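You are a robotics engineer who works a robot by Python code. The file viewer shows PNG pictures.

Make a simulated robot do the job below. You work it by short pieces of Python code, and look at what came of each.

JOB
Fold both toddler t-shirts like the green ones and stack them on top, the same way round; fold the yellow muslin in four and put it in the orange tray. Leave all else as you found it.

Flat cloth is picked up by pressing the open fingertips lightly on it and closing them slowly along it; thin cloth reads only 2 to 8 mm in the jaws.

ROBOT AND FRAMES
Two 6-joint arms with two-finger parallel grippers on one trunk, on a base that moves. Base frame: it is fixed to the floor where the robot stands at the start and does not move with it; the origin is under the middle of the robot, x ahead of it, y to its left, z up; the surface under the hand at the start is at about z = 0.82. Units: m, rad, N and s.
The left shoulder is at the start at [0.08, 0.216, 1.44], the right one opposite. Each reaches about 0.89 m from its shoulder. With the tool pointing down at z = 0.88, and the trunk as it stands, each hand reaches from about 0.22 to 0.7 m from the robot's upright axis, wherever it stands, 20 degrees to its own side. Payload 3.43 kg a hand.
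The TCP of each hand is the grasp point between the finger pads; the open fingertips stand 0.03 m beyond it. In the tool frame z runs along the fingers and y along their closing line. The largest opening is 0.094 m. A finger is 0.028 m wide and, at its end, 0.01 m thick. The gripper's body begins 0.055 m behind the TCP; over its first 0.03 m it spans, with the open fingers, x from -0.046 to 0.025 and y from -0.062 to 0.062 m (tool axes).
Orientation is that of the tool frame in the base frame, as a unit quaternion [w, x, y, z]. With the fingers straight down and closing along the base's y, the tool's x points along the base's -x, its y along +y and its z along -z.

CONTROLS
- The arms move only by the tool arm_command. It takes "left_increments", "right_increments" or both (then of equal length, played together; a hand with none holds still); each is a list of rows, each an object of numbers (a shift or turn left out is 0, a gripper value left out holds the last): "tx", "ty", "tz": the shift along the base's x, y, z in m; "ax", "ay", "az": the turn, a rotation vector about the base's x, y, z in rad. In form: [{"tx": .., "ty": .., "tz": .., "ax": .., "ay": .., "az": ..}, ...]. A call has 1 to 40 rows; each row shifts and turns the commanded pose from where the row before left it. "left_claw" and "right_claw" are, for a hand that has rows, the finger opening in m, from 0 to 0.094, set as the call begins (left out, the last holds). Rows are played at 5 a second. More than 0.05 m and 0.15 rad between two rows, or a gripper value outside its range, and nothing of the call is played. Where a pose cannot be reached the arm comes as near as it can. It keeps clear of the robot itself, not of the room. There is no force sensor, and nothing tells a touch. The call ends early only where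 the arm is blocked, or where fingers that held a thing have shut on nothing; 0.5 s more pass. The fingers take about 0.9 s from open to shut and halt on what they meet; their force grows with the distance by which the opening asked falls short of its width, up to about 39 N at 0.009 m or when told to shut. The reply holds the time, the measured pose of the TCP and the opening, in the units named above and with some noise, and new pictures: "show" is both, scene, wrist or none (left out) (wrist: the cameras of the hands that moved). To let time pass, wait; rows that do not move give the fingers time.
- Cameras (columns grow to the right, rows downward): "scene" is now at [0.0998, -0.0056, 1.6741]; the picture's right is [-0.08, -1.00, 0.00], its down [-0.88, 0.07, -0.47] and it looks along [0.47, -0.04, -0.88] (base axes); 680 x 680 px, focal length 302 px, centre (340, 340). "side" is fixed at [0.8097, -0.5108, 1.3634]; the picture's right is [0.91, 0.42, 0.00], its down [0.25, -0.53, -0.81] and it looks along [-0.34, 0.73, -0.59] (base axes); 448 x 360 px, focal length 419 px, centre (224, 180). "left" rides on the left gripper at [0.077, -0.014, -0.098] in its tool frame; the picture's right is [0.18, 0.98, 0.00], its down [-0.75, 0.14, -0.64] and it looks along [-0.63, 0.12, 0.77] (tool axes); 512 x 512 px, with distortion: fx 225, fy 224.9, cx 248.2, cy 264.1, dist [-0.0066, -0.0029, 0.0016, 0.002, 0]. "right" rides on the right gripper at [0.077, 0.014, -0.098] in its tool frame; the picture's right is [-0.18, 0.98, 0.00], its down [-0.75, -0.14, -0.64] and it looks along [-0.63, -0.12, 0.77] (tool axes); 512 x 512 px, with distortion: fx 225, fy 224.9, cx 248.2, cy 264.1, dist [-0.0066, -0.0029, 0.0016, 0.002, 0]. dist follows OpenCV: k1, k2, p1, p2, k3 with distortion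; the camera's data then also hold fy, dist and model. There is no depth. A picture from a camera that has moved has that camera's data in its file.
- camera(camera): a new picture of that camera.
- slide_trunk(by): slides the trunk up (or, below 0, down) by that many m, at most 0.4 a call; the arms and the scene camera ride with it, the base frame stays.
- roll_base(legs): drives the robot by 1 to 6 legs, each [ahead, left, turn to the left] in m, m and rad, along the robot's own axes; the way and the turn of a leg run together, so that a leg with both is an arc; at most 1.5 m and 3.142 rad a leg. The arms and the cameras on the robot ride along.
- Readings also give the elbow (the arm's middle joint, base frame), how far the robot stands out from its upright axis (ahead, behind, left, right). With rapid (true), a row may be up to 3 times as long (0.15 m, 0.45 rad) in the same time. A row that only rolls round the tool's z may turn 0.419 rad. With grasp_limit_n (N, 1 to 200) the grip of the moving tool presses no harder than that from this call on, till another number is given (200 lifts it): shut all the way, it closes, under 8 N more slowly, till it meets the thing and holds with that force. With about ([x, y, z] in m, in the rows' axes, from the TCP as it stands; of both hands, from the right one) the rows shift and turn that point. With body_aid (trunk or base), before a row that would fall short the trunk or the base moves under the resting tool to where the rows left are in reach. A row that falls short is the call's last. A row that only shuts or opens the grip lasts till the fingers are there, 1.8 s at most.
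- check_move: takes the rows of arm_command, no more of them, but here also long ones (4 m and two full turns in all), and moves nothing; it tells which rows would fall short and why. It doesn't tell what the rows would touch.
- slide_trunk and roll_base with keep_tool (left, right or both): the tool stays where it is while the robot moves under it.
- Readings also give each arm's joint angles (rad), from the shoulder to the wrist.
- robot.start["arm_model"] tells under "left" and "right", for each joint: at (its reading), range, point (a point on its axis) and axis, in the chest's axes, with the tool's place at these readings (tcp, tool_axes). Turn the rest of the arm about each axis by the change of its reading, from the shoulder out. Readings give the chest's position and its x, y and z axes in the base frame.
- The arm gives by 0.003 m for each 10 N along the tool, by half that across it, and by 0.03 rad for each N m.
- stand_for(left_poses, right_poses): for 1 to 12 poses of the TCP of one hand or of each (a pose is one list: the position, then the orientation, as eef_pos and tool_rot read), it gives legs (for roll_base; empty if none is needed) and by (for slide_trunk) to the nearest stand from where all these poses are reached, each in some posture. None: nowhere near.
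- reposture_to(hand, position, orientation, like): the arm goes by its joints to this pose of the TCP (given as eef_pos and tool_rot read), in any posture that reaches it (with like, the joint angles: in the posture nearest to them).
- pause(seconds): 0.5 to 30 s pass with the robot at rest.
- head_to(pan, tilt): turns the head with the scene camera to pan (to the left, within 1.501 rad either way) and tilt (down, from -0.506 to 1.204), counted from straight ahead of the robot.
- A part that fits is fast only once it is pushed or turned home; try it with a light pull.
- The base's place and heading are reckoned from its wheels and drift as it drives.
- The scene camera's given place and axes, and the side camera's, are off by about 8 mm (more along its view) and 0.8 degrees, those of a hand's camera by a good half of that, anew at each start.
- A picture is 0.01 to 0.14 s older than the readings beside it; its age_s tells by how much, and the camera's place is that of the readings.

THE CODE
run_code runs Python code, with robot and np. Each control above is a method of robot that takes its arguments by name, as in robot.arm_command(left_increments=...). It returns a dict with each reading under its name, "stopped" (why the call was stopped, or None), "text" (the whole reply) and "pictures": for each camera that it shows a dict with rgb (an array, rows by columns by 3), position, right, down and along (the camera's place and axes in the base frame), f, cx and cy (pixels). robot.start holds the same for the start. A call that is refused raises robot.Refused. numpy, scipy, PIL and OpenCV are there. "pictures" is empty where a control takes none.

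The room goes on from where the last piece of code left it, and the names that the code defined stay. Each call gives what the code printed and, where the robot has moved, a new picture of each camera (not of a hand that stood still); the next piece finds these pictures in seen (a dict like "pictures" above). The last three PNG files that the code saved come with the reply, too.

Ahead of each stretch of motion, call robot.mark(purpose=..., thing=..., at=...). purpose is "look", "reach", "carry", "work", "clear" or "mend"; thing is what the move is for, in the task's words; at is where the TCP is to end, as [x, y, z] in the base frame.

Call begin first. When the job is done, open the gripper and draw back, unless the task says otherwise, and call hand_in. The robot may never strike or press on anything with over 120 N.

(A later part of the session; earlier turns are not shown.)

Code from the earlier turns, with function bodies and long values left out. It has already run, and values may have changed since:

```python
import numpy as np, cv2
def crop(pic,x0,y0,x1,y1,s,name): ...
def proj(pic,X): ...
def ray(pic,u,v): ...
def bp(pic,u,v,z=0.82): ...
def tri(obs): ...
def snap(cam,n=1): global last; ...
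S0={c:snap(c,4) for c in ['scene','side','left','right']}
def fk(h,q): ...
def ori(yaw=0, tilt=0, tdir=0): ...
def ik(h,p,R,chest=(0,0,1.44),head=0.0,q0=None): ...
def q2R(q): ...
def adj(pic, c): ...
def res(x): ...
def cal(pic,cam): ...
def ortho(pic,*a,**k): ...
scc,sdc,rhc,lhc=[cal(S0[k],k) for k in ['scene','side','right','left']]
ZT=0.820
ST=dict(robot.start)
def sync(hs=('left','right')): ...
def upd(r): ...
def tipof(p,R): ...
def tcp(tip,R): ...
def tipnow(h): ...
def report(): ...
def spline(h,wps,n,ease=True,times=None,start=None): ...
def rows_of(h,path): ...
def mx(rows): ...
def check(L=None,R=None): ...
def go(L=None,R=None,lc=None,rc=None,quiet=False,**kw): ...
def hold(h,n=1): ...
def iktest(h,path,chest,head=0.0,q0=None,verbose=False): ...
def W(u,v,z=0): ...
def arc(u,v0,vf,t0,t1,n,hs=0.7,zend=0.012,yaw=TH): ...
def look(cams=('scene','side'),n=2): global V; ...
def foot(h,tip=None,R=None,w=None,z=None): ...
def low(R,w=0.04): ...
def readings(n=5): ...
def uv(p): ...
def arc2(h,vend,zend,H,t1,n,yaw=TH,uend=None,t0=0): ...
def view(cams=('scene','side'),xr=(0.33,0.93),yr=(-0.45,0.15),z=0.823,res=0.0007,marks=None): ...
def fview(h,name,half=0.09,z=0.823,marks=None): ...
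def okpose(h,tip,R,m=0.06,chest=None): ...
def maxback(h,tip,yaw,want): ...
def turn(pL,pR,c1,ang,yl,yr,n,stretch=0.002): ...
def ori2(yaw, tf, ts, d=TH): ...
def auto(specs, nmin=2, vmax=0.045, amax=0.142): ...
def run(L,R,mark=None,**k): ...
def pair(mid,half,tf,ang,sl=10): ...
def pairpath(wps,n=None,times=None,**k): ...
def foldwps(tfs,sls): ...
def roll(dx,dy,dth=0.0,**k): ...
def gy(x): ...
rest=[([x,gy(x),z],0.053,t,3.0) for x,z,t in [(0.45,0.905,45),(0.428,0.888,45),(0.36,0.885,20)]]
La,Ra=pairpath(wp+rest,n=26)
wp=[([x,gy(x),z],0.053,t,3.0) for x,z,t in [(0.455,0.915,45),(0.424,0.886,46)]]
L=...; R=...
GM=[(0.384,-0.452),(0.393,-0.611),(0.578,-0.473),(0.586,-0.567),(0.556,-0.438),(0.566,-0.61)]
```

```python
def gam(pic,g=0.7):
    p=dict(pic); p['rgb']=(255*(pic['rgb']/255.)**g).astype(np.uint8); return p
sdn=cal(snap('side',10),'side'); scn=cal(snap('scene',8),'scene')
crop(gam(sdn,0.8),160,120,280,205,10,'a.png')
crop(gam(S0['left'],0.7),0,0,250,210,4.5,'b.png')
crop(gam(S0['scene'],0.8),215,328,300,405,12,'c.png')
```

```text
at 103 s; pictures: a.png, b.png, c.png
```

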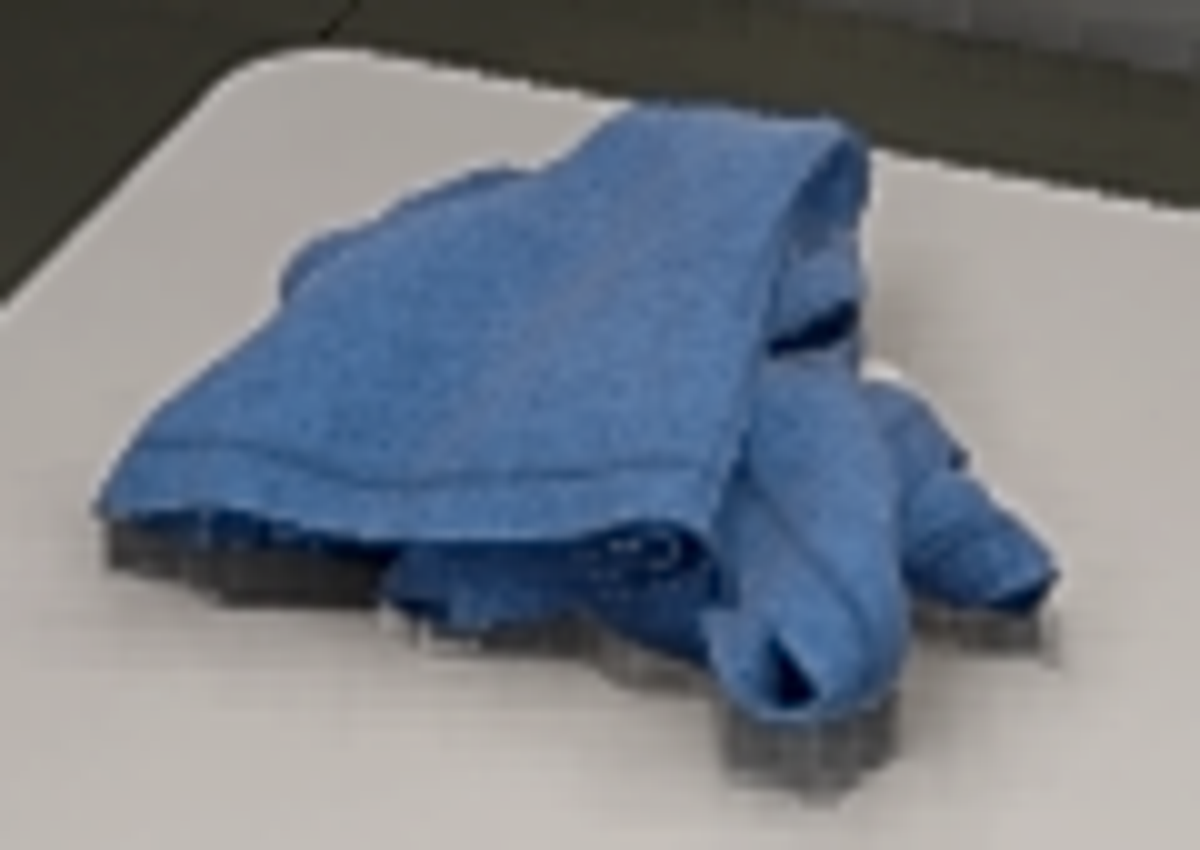

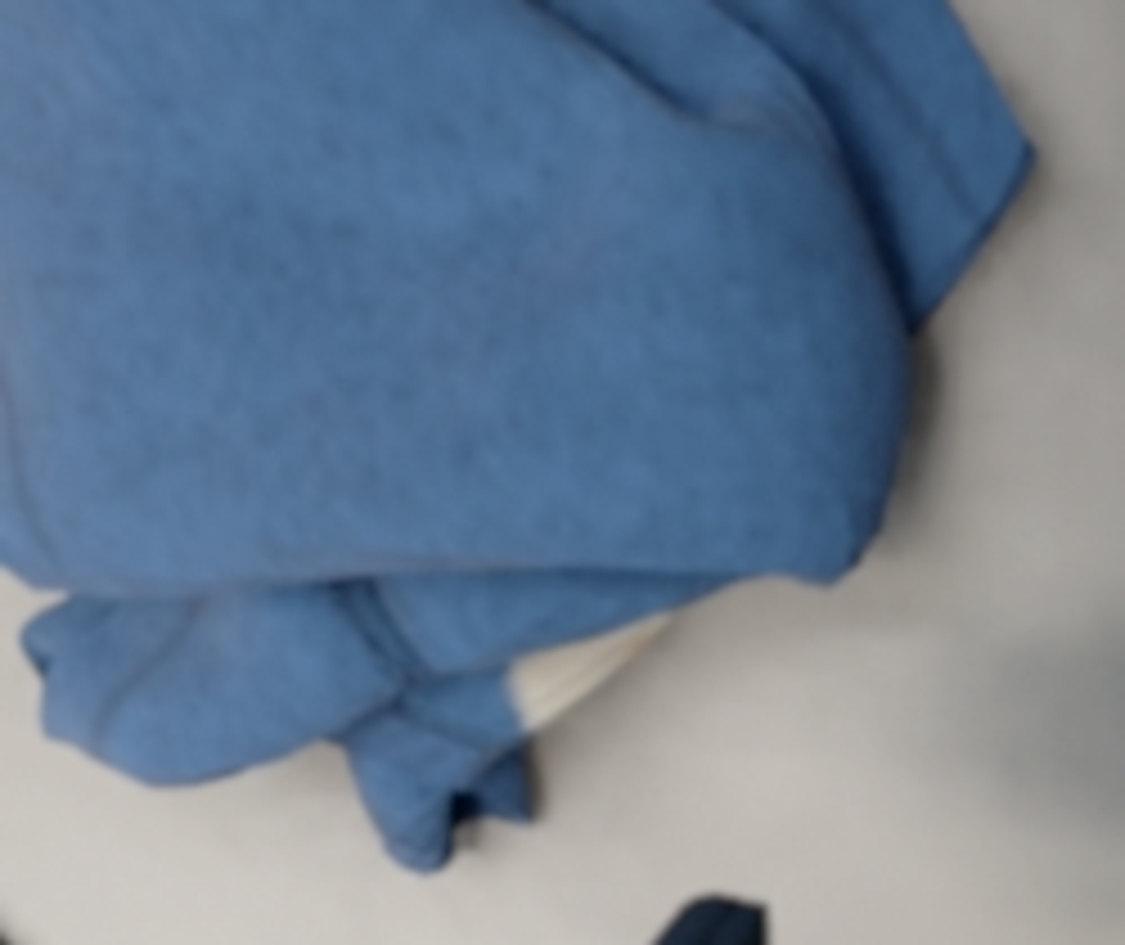

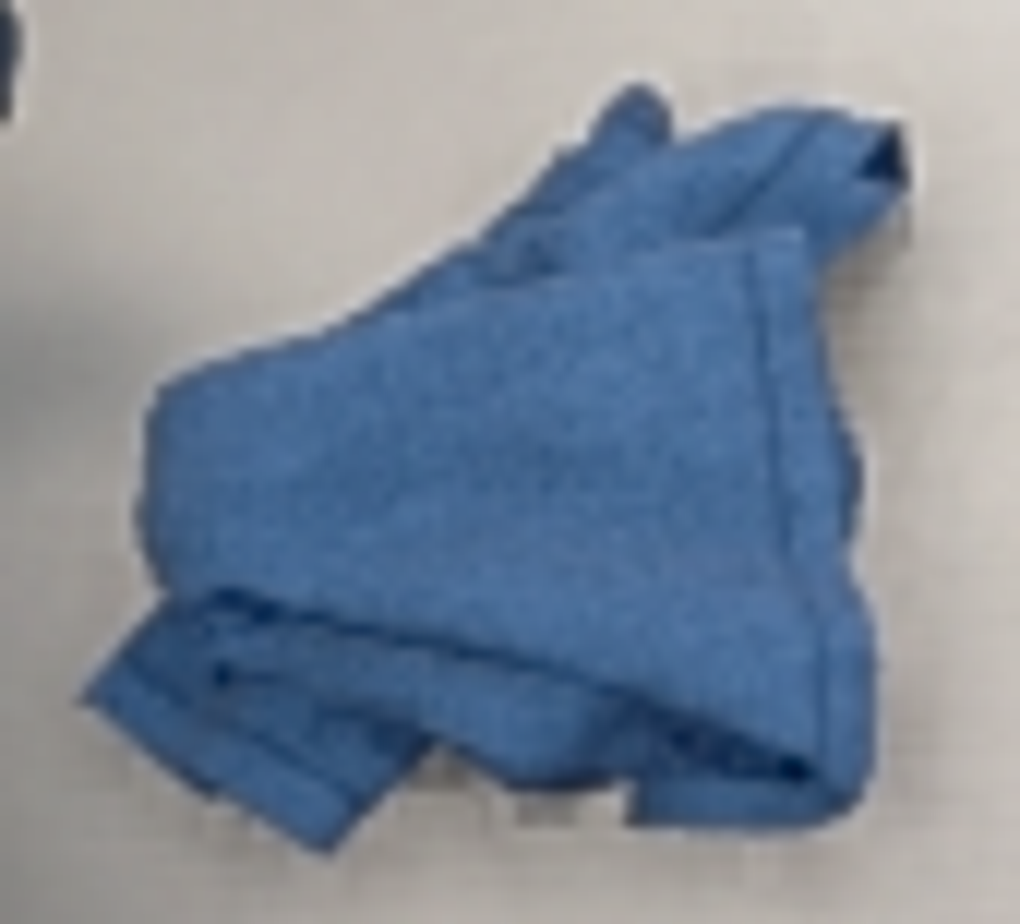

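```python
print('far hem end',tri([(sdn,160+705/10,120+525/10),(scc,215+800/12,328+235/12)]))
print('near hem bend',tri([(sdn,160+100/10,120+510/10),(scc,215+860/12,328+805/12)]))
print('left top',tri([(sdn,160+840/10,120+130/10),(scc,215+160/12,328+390/12)]))
print('sleeve A',tri([(sdn,160+800/10,120+700/10),(scc,215+890/12,328+150/12)]))
print('near corner',[bp(scc,215+630/12,328+822/12,z).round(3) for z in (0.825,0.84)])
print('floor',[bp(sdn,u,v,0).round(2) for u,v in [(80,115),(10,165),(250,122),(395,160)]])
```

```text
far hem end (array([0.52794653, 0.13199488, 0.85996074]), [0.0015323936352996583, 0.001532393635299521])
near hem bend (array([0.38683143, 0.12293539, 0.82758122]), [0.0016239461752213594, 0.0016239461752212765])
left top (array([0.49475249, 0.28742867, 0.86491366]), [0.00046401105933743927, 0.00046401105933754916])
sleeve A (array([0.55988206, 0.11070411, 0.84083425]), [0.000249816849574169, 0.0002498168495741532])
near corner [array([0.387, 0.178, 0.825]), array([0.382, 0.175, 0.84 ])]
floor [array([-1.18,  1.43,  0.  ]), array([-1.14,  0.78,  0.  ]), array([-0.08,  1.84,  0.  ]), array([0.86, 1.77, 0.  ])]
at 103 s; pictures: none, as the robot has not moved
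```

```python
cx,cy=ST['chest position'][:2]
L,R=auto({'left':([([0.345,-0.465,0.92],ori2(-87,8,-10,3)),([cx+0.40,cy+0.15,0.965],ori2(-90,12,-8,0))],[0.3,1]),
 'right':([([0.35,-0.595,0.92],ori2(93,8,10,3)),([cx+0.41,cy-0.08,0.945],ori2(90,10,12,0))],[0.3,1])},nmin=6)
run(L,R,('reach','blue toddler t-shirt'),lc=0.04,rc=0.04,quiet=True)
robot.mark(purpose='reach',thing='blue toddler t-shirt',at=[0.47,0.07,0.975])
roll(0.0,0.665)
look(('left','right','scene','side'),3)
crop(gam(V['left'],0.7),60,0,460,330,2.8,'a.png'); crop(gam(V['right'],0.7),60,0,460,330,2.8,'b.png')
```

```text
{'left_increments': (np.float64(0.041), np.float64(0.023)), 'right_increments': (np.float64(0.034), np.float64(0.017))}
every row is in reach
left tip [0.4573 0.2966 0.9655] err mm [0. 0. 0.] rot err 0.0 w 0.0403 q [-0.12, -0.164, 0.0, 2.227, 0.12, -1.836, -1.422]
right tip [0.466  0.0659 0.9448] err mm [0. 0. 0.] rot err 0.0 w 0.0395 q [-0.29, -0.105, 0.0, 2.098, 0.15, -1.77, -1.251]
t 109.3 stopped None chest [0.0562, 0.148, 1.4395] base [0.058, 0.1461, -0.007]
at 109 s; pictures: scene, right, left, side, a.png, b.png
```

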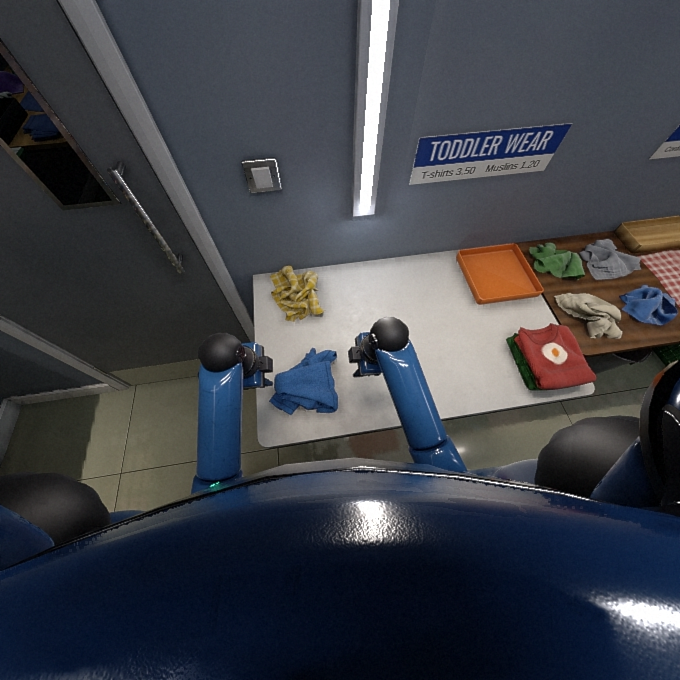

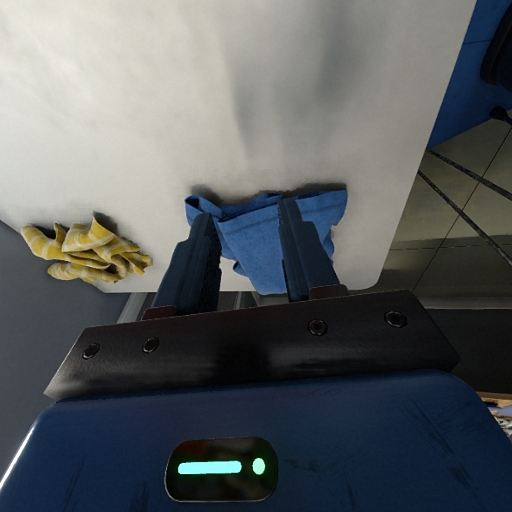

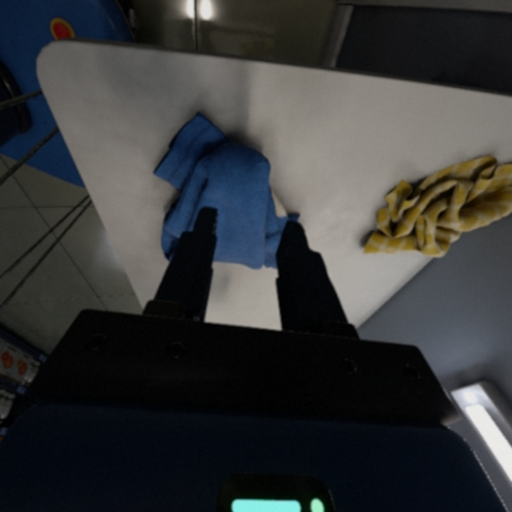

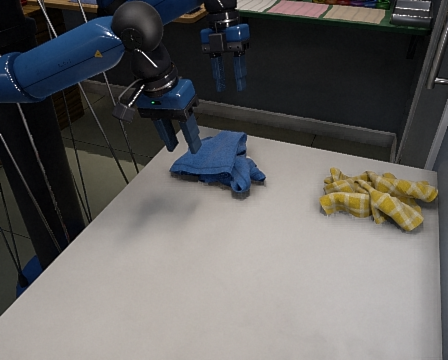

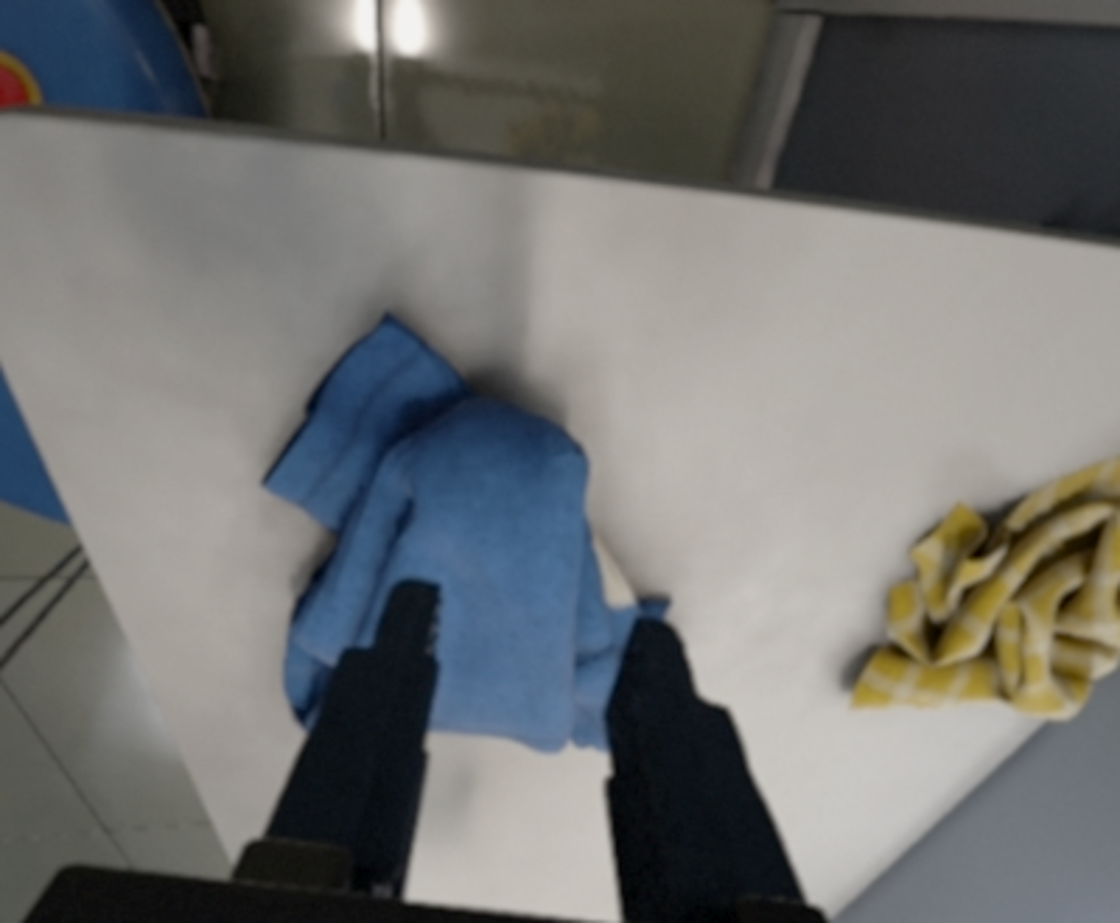

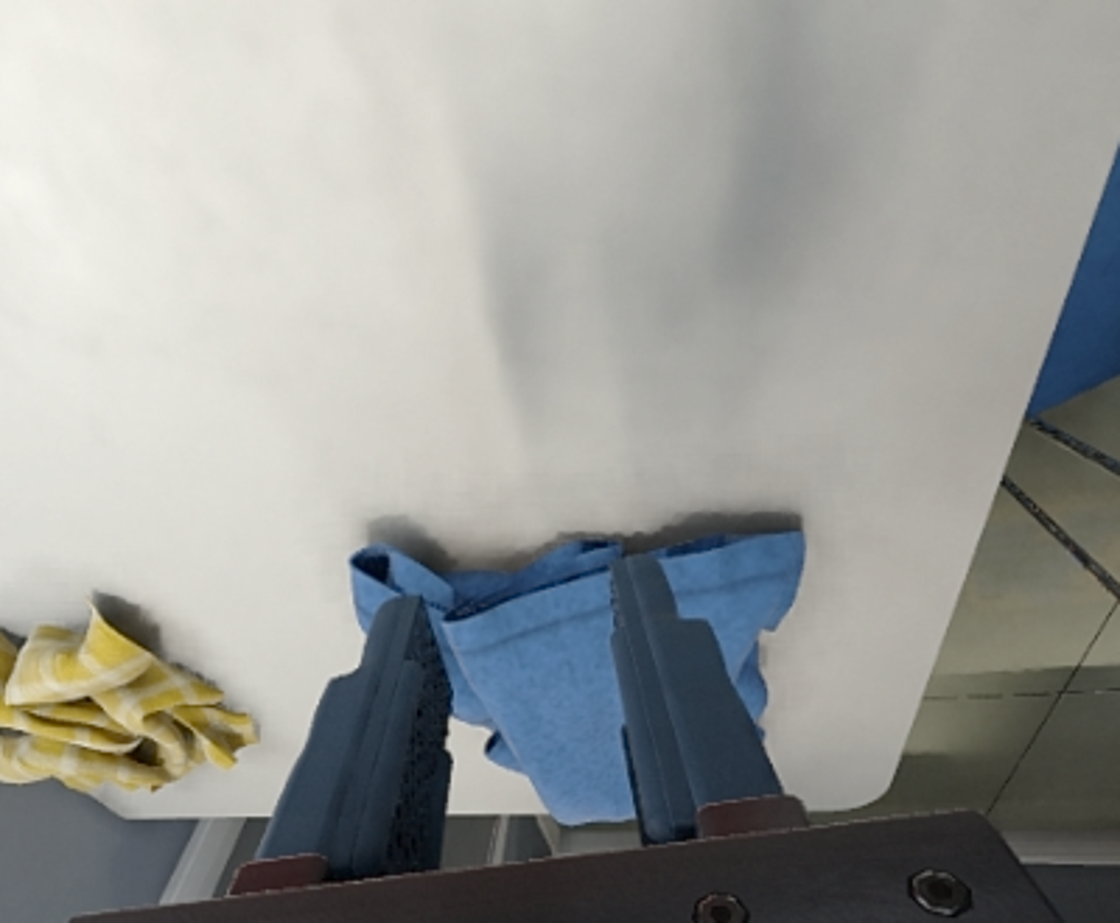

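```python
look(('left','right','scene','side'),8)
crop(gam(V['right'],0.75),175,175,360,300,6.5,'a.png'); crop(gam(V['scene'],0.7),262,340,348,422,12,'b.png'); crop(gam(V['left'],0.6),140,100,310,280,6,'c.png')
```

```text
at 109 s; pictures: a.png, b.png, c.png
```

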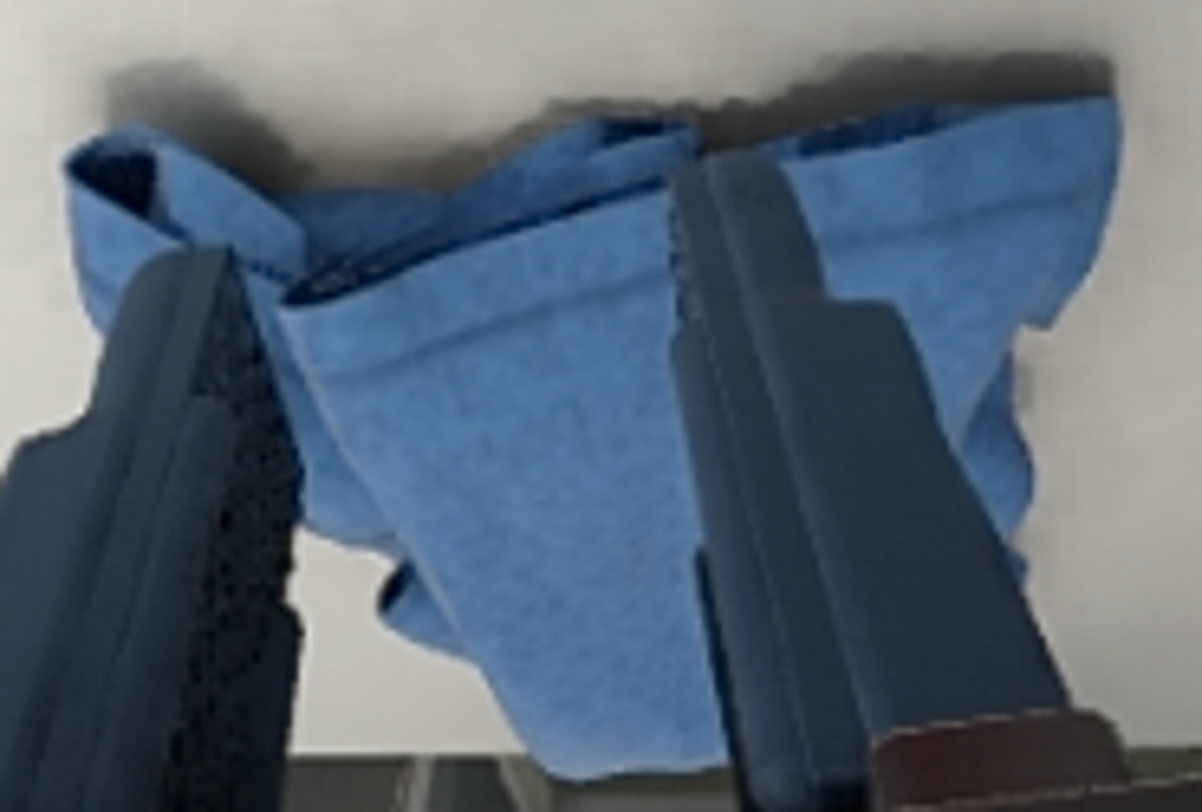

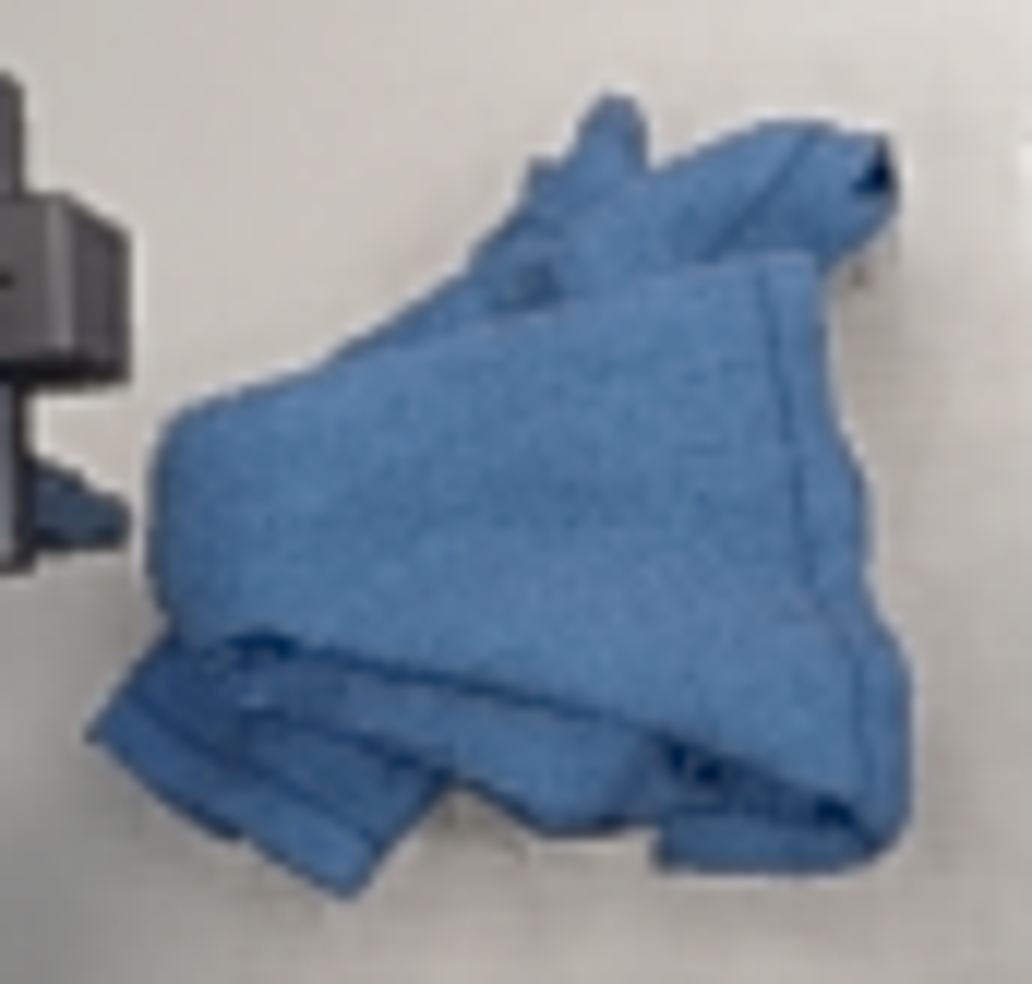

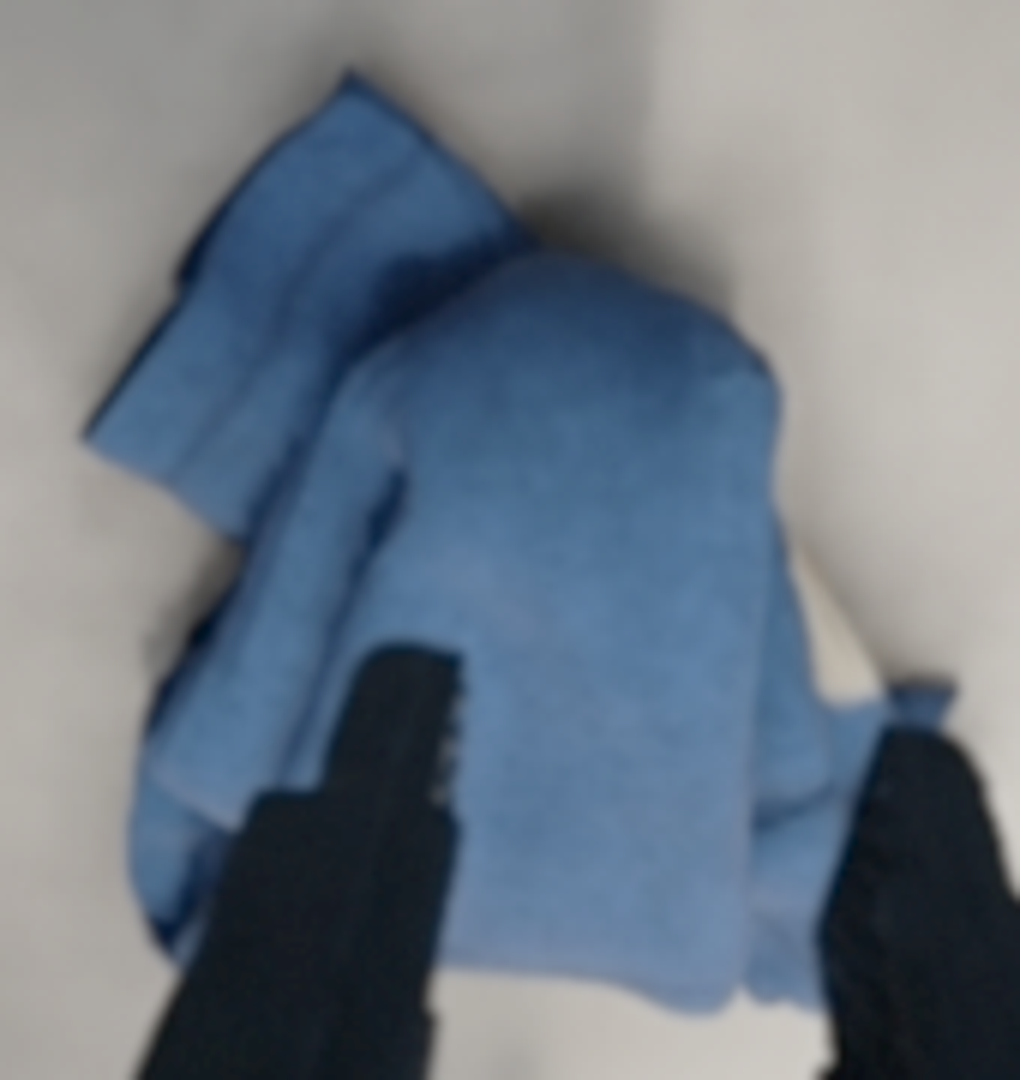

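```python
print('far end',tri([(V['right'],175+283/6.5,175+305/6.5),(V['scene'],262+815/12,340+255/12)]))
print('near bend',tri([(V['right'],175+1115/6.5,175+97/6.5),(V['scene'],262+905/12,340+835/12)]))
print('near corner',tri([(V['right'],175+1050/6.5,175+328/6.5),(V['scene'],262+658/12,340+868/12)]))
print('sleeve A',tri([(V['right'],175+110/6.5,175+165/6.5),(V['scene'],262+878/12,340+170/12)]))
for yw in (180,0):
    for t in (40,55):
        print(yw,t,ik('right',tcp([0.512,0.12,0.87],ori(yw,t,90)),ori(yw,t,90),ST['chest position'],0,ST['right_joint angles']))
```

```text
far end (array([0.52438667, 0.13458953, 0.86184145]), [0.0014213579039121865, 0.001421357903912101])
near bend (array([0.38513159, 0.12560014, 0.83202902]), [0.001214695323624385, 0.0012146953236244246])
near corner (array([0.38656866, 0.1854082 , 0.82200156]), [0.002344598124521285, 0.0023445981245214537])
sleeve A (array([0.55578578, 0.1162854 , 0.84255974]), [0.0017924118556336796, 0.0017924118556338702])
180 40 (array([-0.11159952,  0.05877191,  0.        ,  1.54838879,  0.67498783,
       -1.52552702, -3.00197   ]), np.float64(0.007786706804023859))
180 55 (array([-0.04296741,  0.04678831,  0.        ,  1.49342279,  0.86936814,
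       -1.50001615, -3.00197   ]), np.float64(0.0364774738017137))
0 40 (array([-0.09709259,  0.06224319,  0.        ,  1.52923093,  0.69504194,
       -1.52447046,  0.08804749]), np.float64(1.4178900886304972e-13))
0 55 (array([ 0.01280525,  0.07933252,  0.        ,  1.36516556,  0.96250337,
       -1.50897941, -0.11056093]), np.float64(9.350459567629383e-10))
at 109 s; pictures: none, as the robot has not moved
```

```python
RG=ori(4,52,94)
L,R=auto({'right':([([0.49,0.075,0.91],ori(45,33,85)),([0.509,0.108,0.862],RG)],[0.55,1])})
run(None,R,('reach','blue toddler t-shirt, far hem corner'),rc=0.036)
look(('right','side'),5); crop(gam(V['right'],0.7),100,60,420,330,3.5,'a.png'); crop(gam(V['side'],0.8),160,110,280,205,9,'b.png')
```

```text
{'right_increments': (np.float64(0.01), np.float64(0.141))}
every row is in reach
left tip [0.4574 0.2981 0.9652] err mm [ 0.1  1.5 -0.3] rot err 0.0 w 0.0403 q [-0.12, -0.164, 0.0, 2.227, 0.12, -1.836, -1.422]
right tip [0.5093 0.11   0.8625] err mm [0.4 1.9 0.4] rot err 0.005 w 0.0357 q [0.021, 0.11, 0.0, 1.333, 0.906, -1.569, -0.159]
t 113.0 stopped None chest [0.0565, 0.15, 1.4395] base [0.0581, 0.1465, -0.007]
at 113 s; pictures: scene, right, side, a.png, b.png
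```

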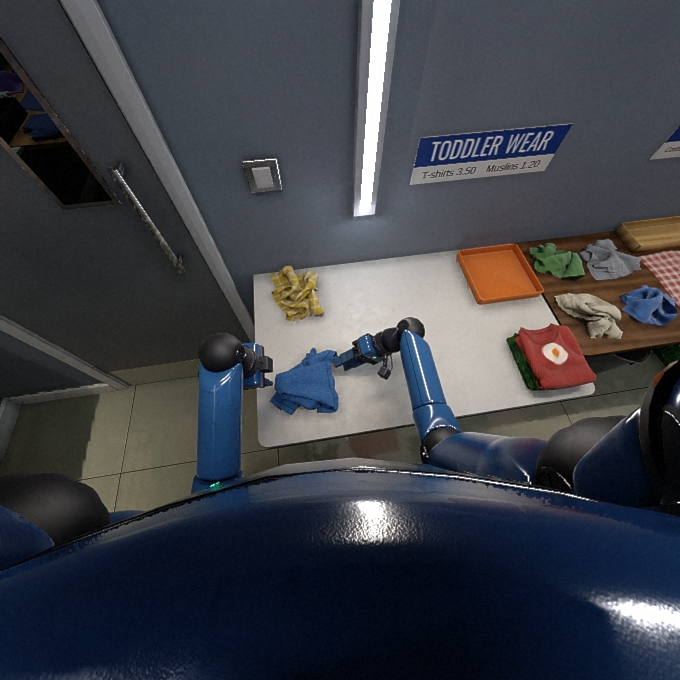

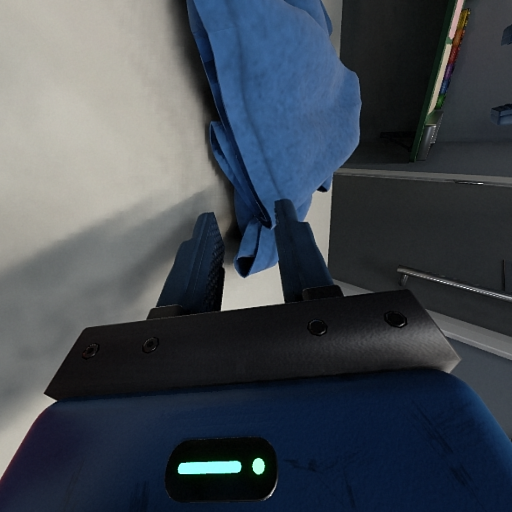

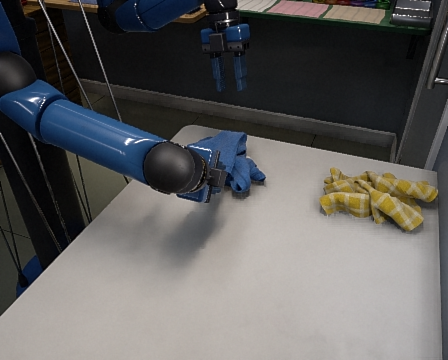

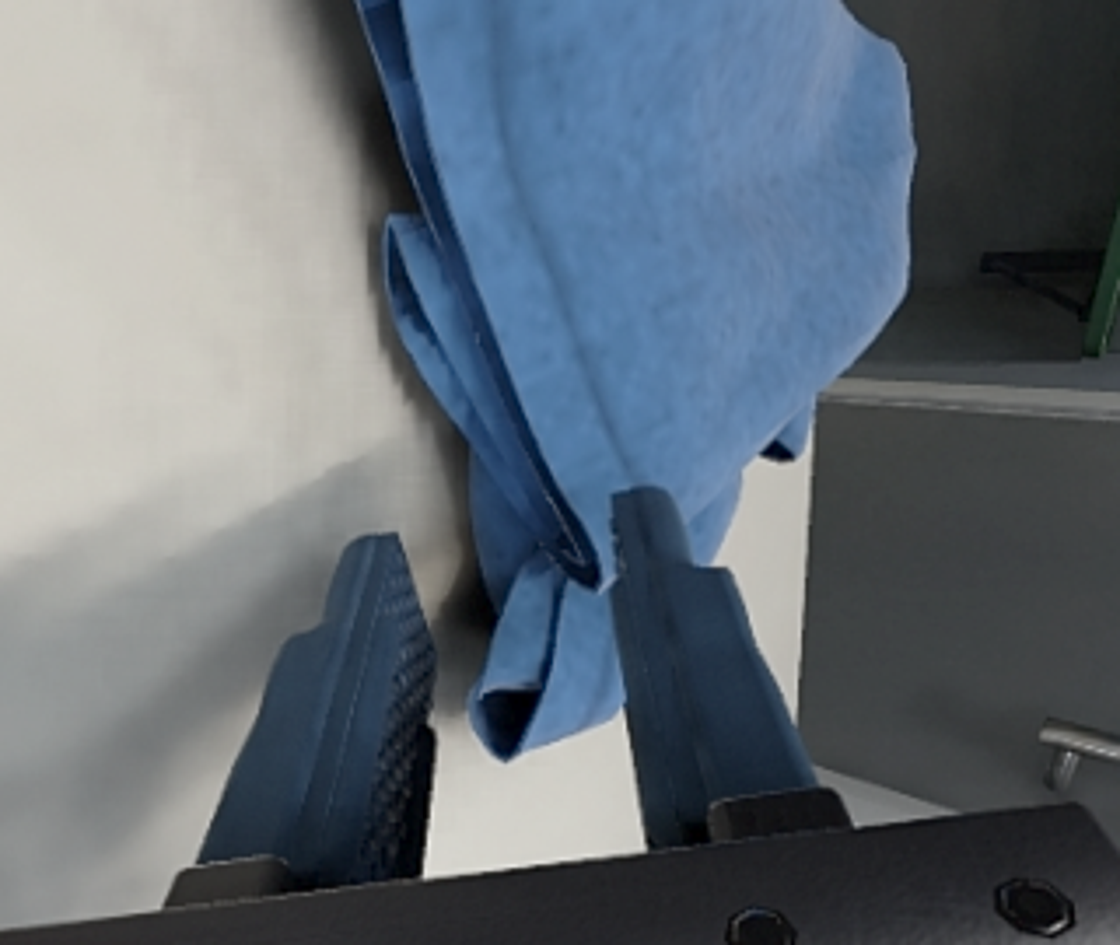

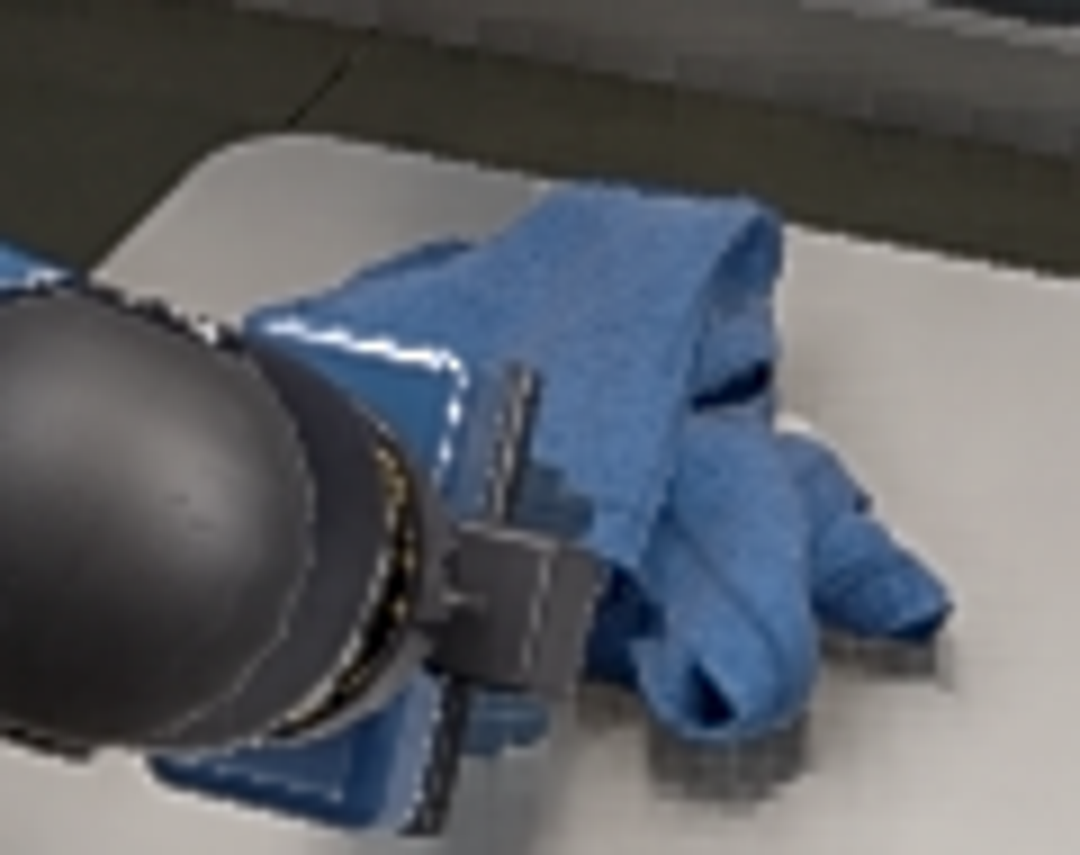

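```python
print('F',tri([(V['right'],210.9,121.4),(sdn,198.5,179.5)]))
Vr0=V['right']
RN=ori(0,8,0)
L,R=auto({'left':([([0.40,0.235,0.935],ori(-48,10,0)),([0.384,0.168,0.865],RN)],[0.5,1])})
run(L,None,('reach','blue toddler t-shirt, near hem corner'),lc=0.038)
look(('left','side'),5); crop(gam(V['left'],0.7),70,60,440,330,3.2,'a.png')
ortho(gam(V['left']),'b.png',xr=(0.33,0.49),yr=(0.08,0.26),z=0.824,res=0.00025,grid=0.02,marks=foot('left'))
```

```text
F (array([0.45275164, 0.13556279, 0.81881687]), [0.0012752343079683731, 0.0012752343079684596])
{'left_increments': (np.float64(0.015), np.float64(0.139))}
every row is in reach
left tip [0.3839 0.1692 0.8652] err mm [-0.1  1.2  0.2] rot err 0.006 w 0.0372 q [-0.738, -0.18, 0.0, 1.934, -0.094, -1.651, 0.733]
right tip [0.5093 0.1098 0.8623] err mm [0.4 1.7 0.2] rot err 0.005 w 0.0357 q [0.021, 0.11, 0.0, 1.333, 0.906, -1.567, -0.161]
t 116.5 stopped None chest [0.0563, 0.1499, 1.4395] base [0.0581, 0.1465, -0.007]
at 116 s; pictures: scene, left, side, a.png, b.png
```

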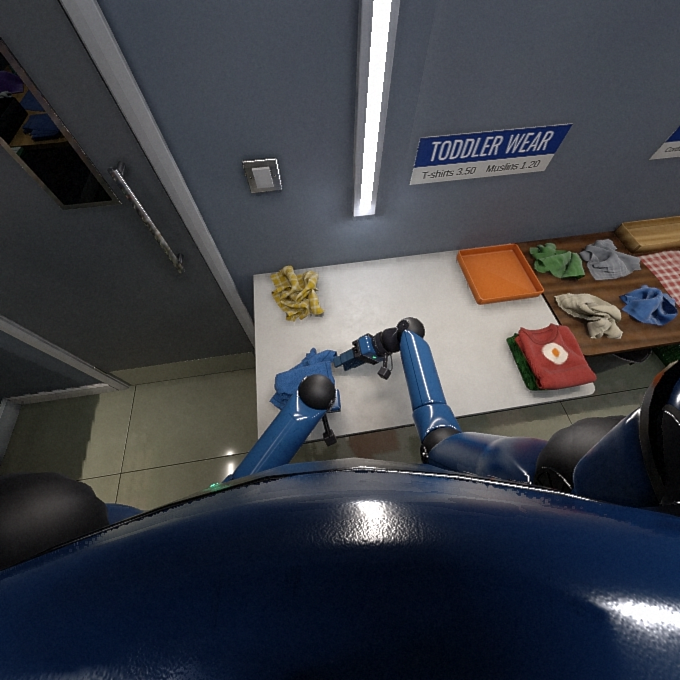

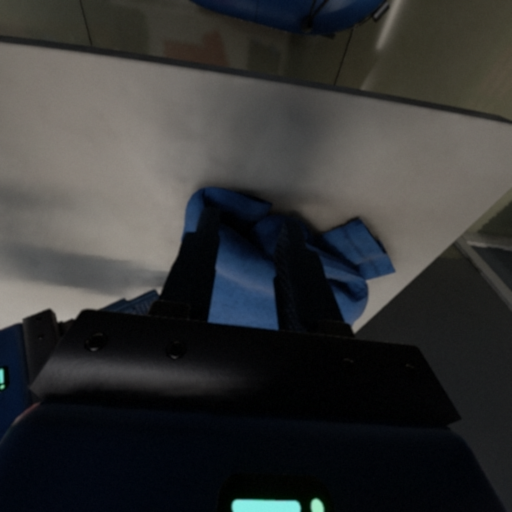

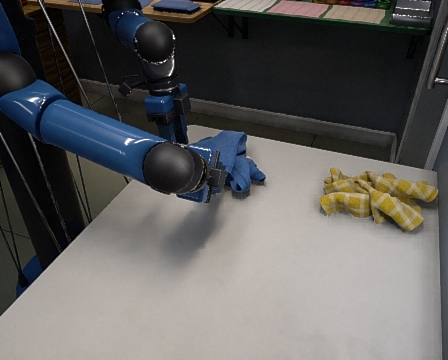

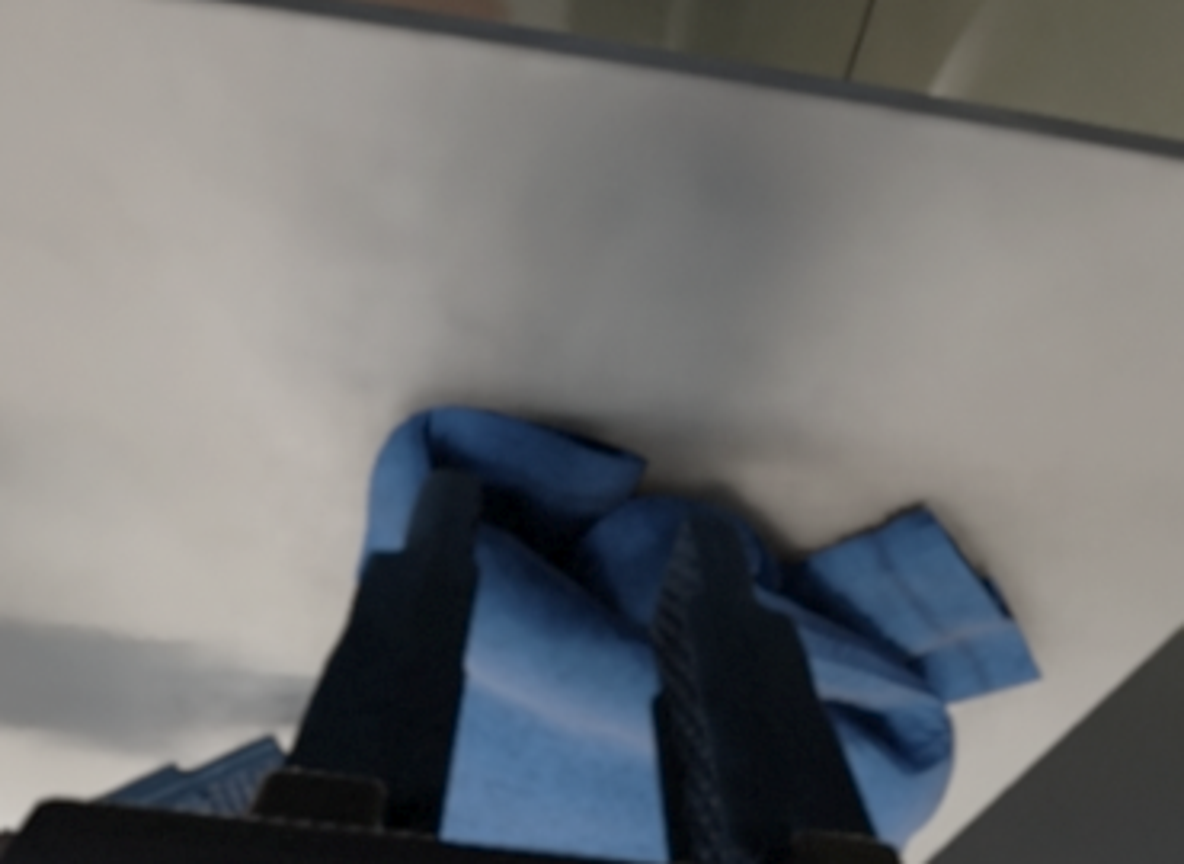

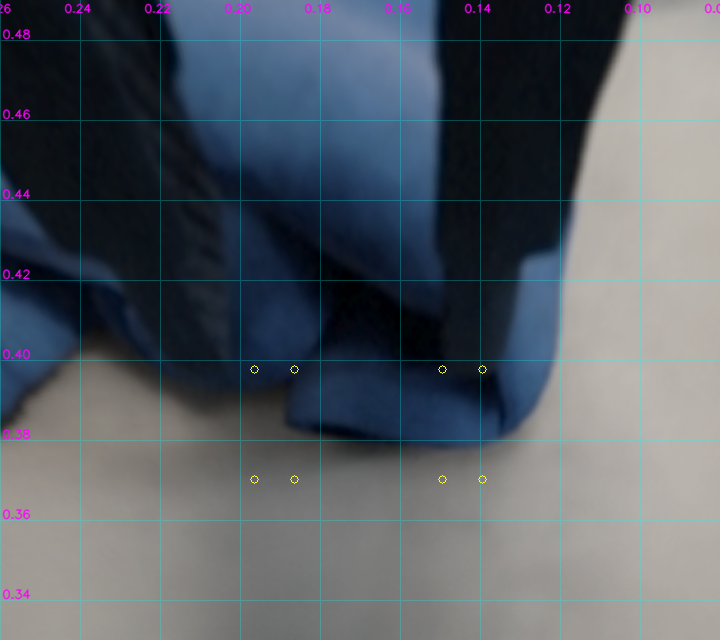

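```python
RN=ori(0,-2,0)
g=np.array([0.385,0.162,ZT+0.0008+low(RN)])
go(spline('left',[(g+[-0.003,0,0.02],ori(0,1,0)),(g,RN)],5),lc=0.029)
go(spline('left',[(g+[0,-0.002,0],RN)],4,ease=False),lc=0.0)
look(('left',),4); crop(gam(V['left'],0.6),110,100,400,330,4,'a.png')
```

```text
left tip [0.3853 0.1629 0.8241] err mm [0.1 1.  2.8] rot err 0.008 w 0.0289 q [-0.665, -0.084, 0.0, 1.719, 0.021, -1.656, 0.67]
right tip [0.5086 0.11   0.8625] err mm [-0.3  1.9  0.4] rot err 0.005 w 0.0357 q [0.021, 0.11, 0.0, 1.332, 0.906, -1.567, -0.161]
t 117.9 stopped None chest [0.0553, 0.1501, 1.4397] base [0.058, 0.1465, -0.007]
left tip [0.3856 0.161  0.824 ] err mm [0.4 1.1 2.7] rot err 0.008 w 0.0027 q [-0.67, -0.08, 0.0, 1.716, 0.021, -1.656, 0.675]
right tip [0.5087 0.1098 0.8623] err mm [-0.2  1.7  0.2] rot err 0.005 w 0.0357 q [0.023, 0.11, 0.0, 1.333, 0.906, -1.567, -0.161]
t 120.2 stopped None chest [0.0556, 0.15, 1.4395] base [0.0581, 0.1465, -0.007]
at 120 s; pictures: scene, left, side, a.png
```

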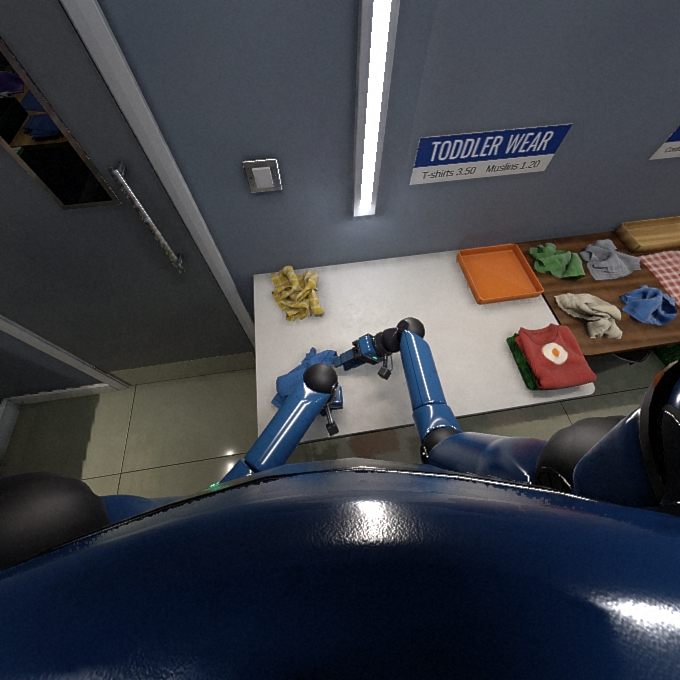

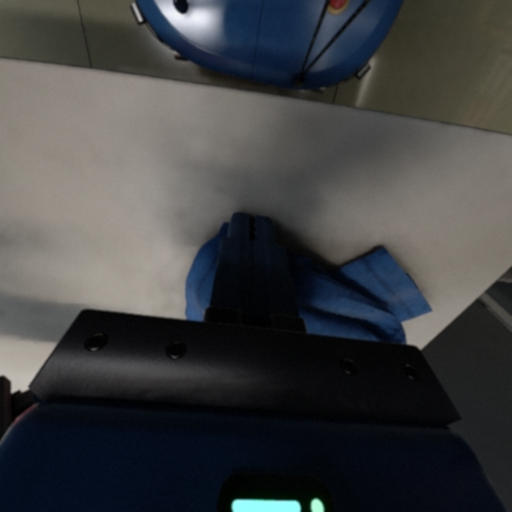

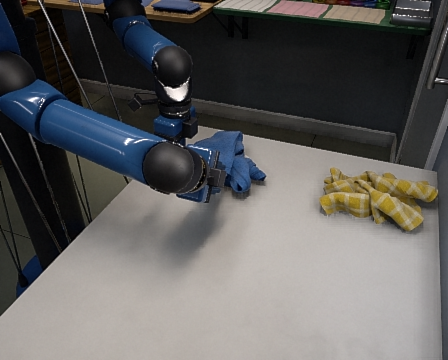

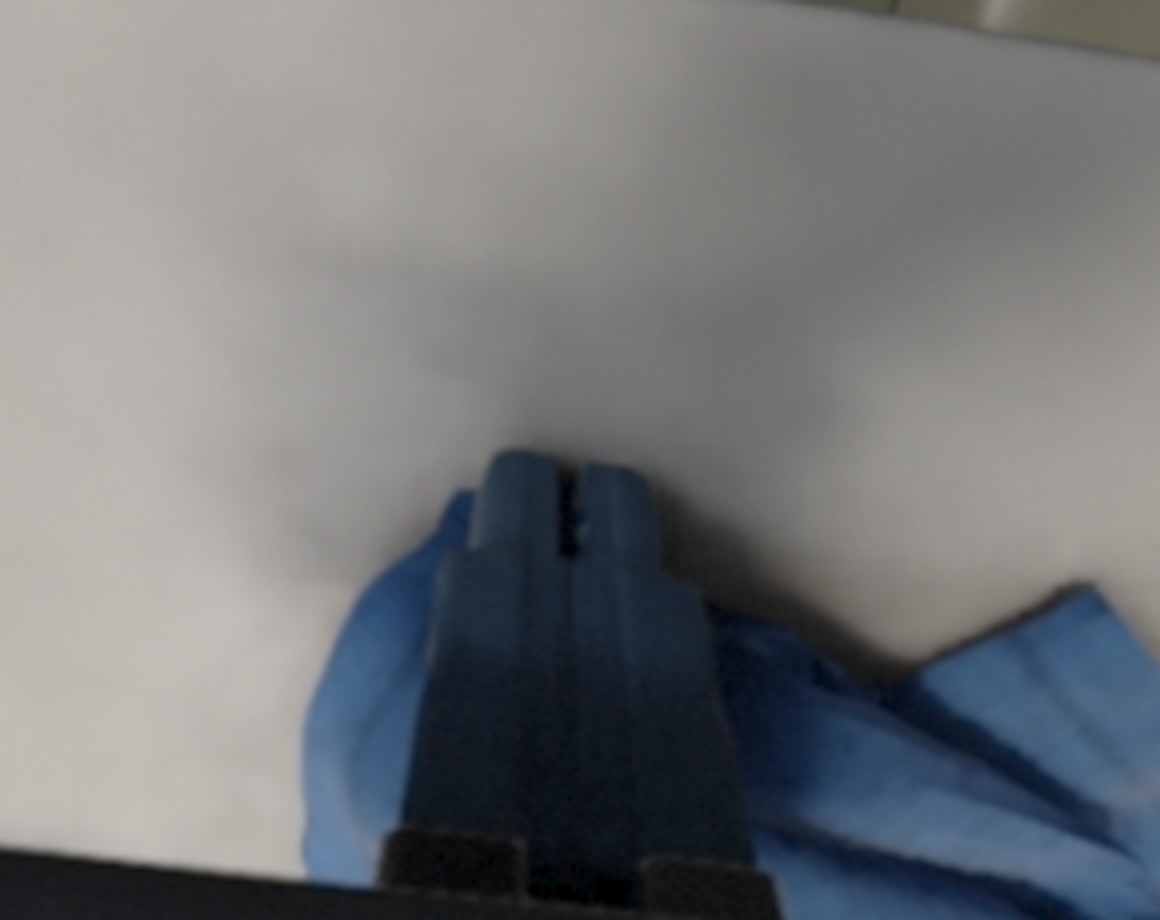

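```python
L,R=auto({'left':([([0.378,0.175,0.89],ori(0,4,0)),([0.40,0.23,0.97],ori(-20,14,0)),([0.43,0.30,1.0],ori(-45,22,0))],[0.25,0.65,1])},nmin=11)
run(L,None,('work','blue toddler t-shirt, spread out'))
look(('left','right','side','scene'),4); crop(gam(V['right'],0.7),100,0,450,330,3,'a.png'); crop(gam(V['scene'],0.7),242,320,368,432,8,'b.png'); crop(gam(V['side'],0.8),160,50,290,205,6,'c.png')
```

```text
{'left_increments': (np.float64(0.029), np.float64(0.136))}
every row is in reach
left tip [0.43   0.3018 1.0002] err mm [-0.1  1.8  0.2] rot err 0.003 w 0.0023 q [-0.298, -0.311, 0.0, 2.433, -0.115, -1.749, -0.527]
right tip [0.509  0.1097 0.8621] err mm [0.1 1.6 0. ] rot err 0.005 w 0.0357 q [0.023, 0.11, 0.0, 1.333, 0.906, -1.569, -0.161]
t 122.9 stopped None chest [0.0563, 0.1499, 1.4395] base [0.0581, 0.1465, -0.007]
at 123 s; pictures: scene, left, side, a.png, b.png, c.png
```

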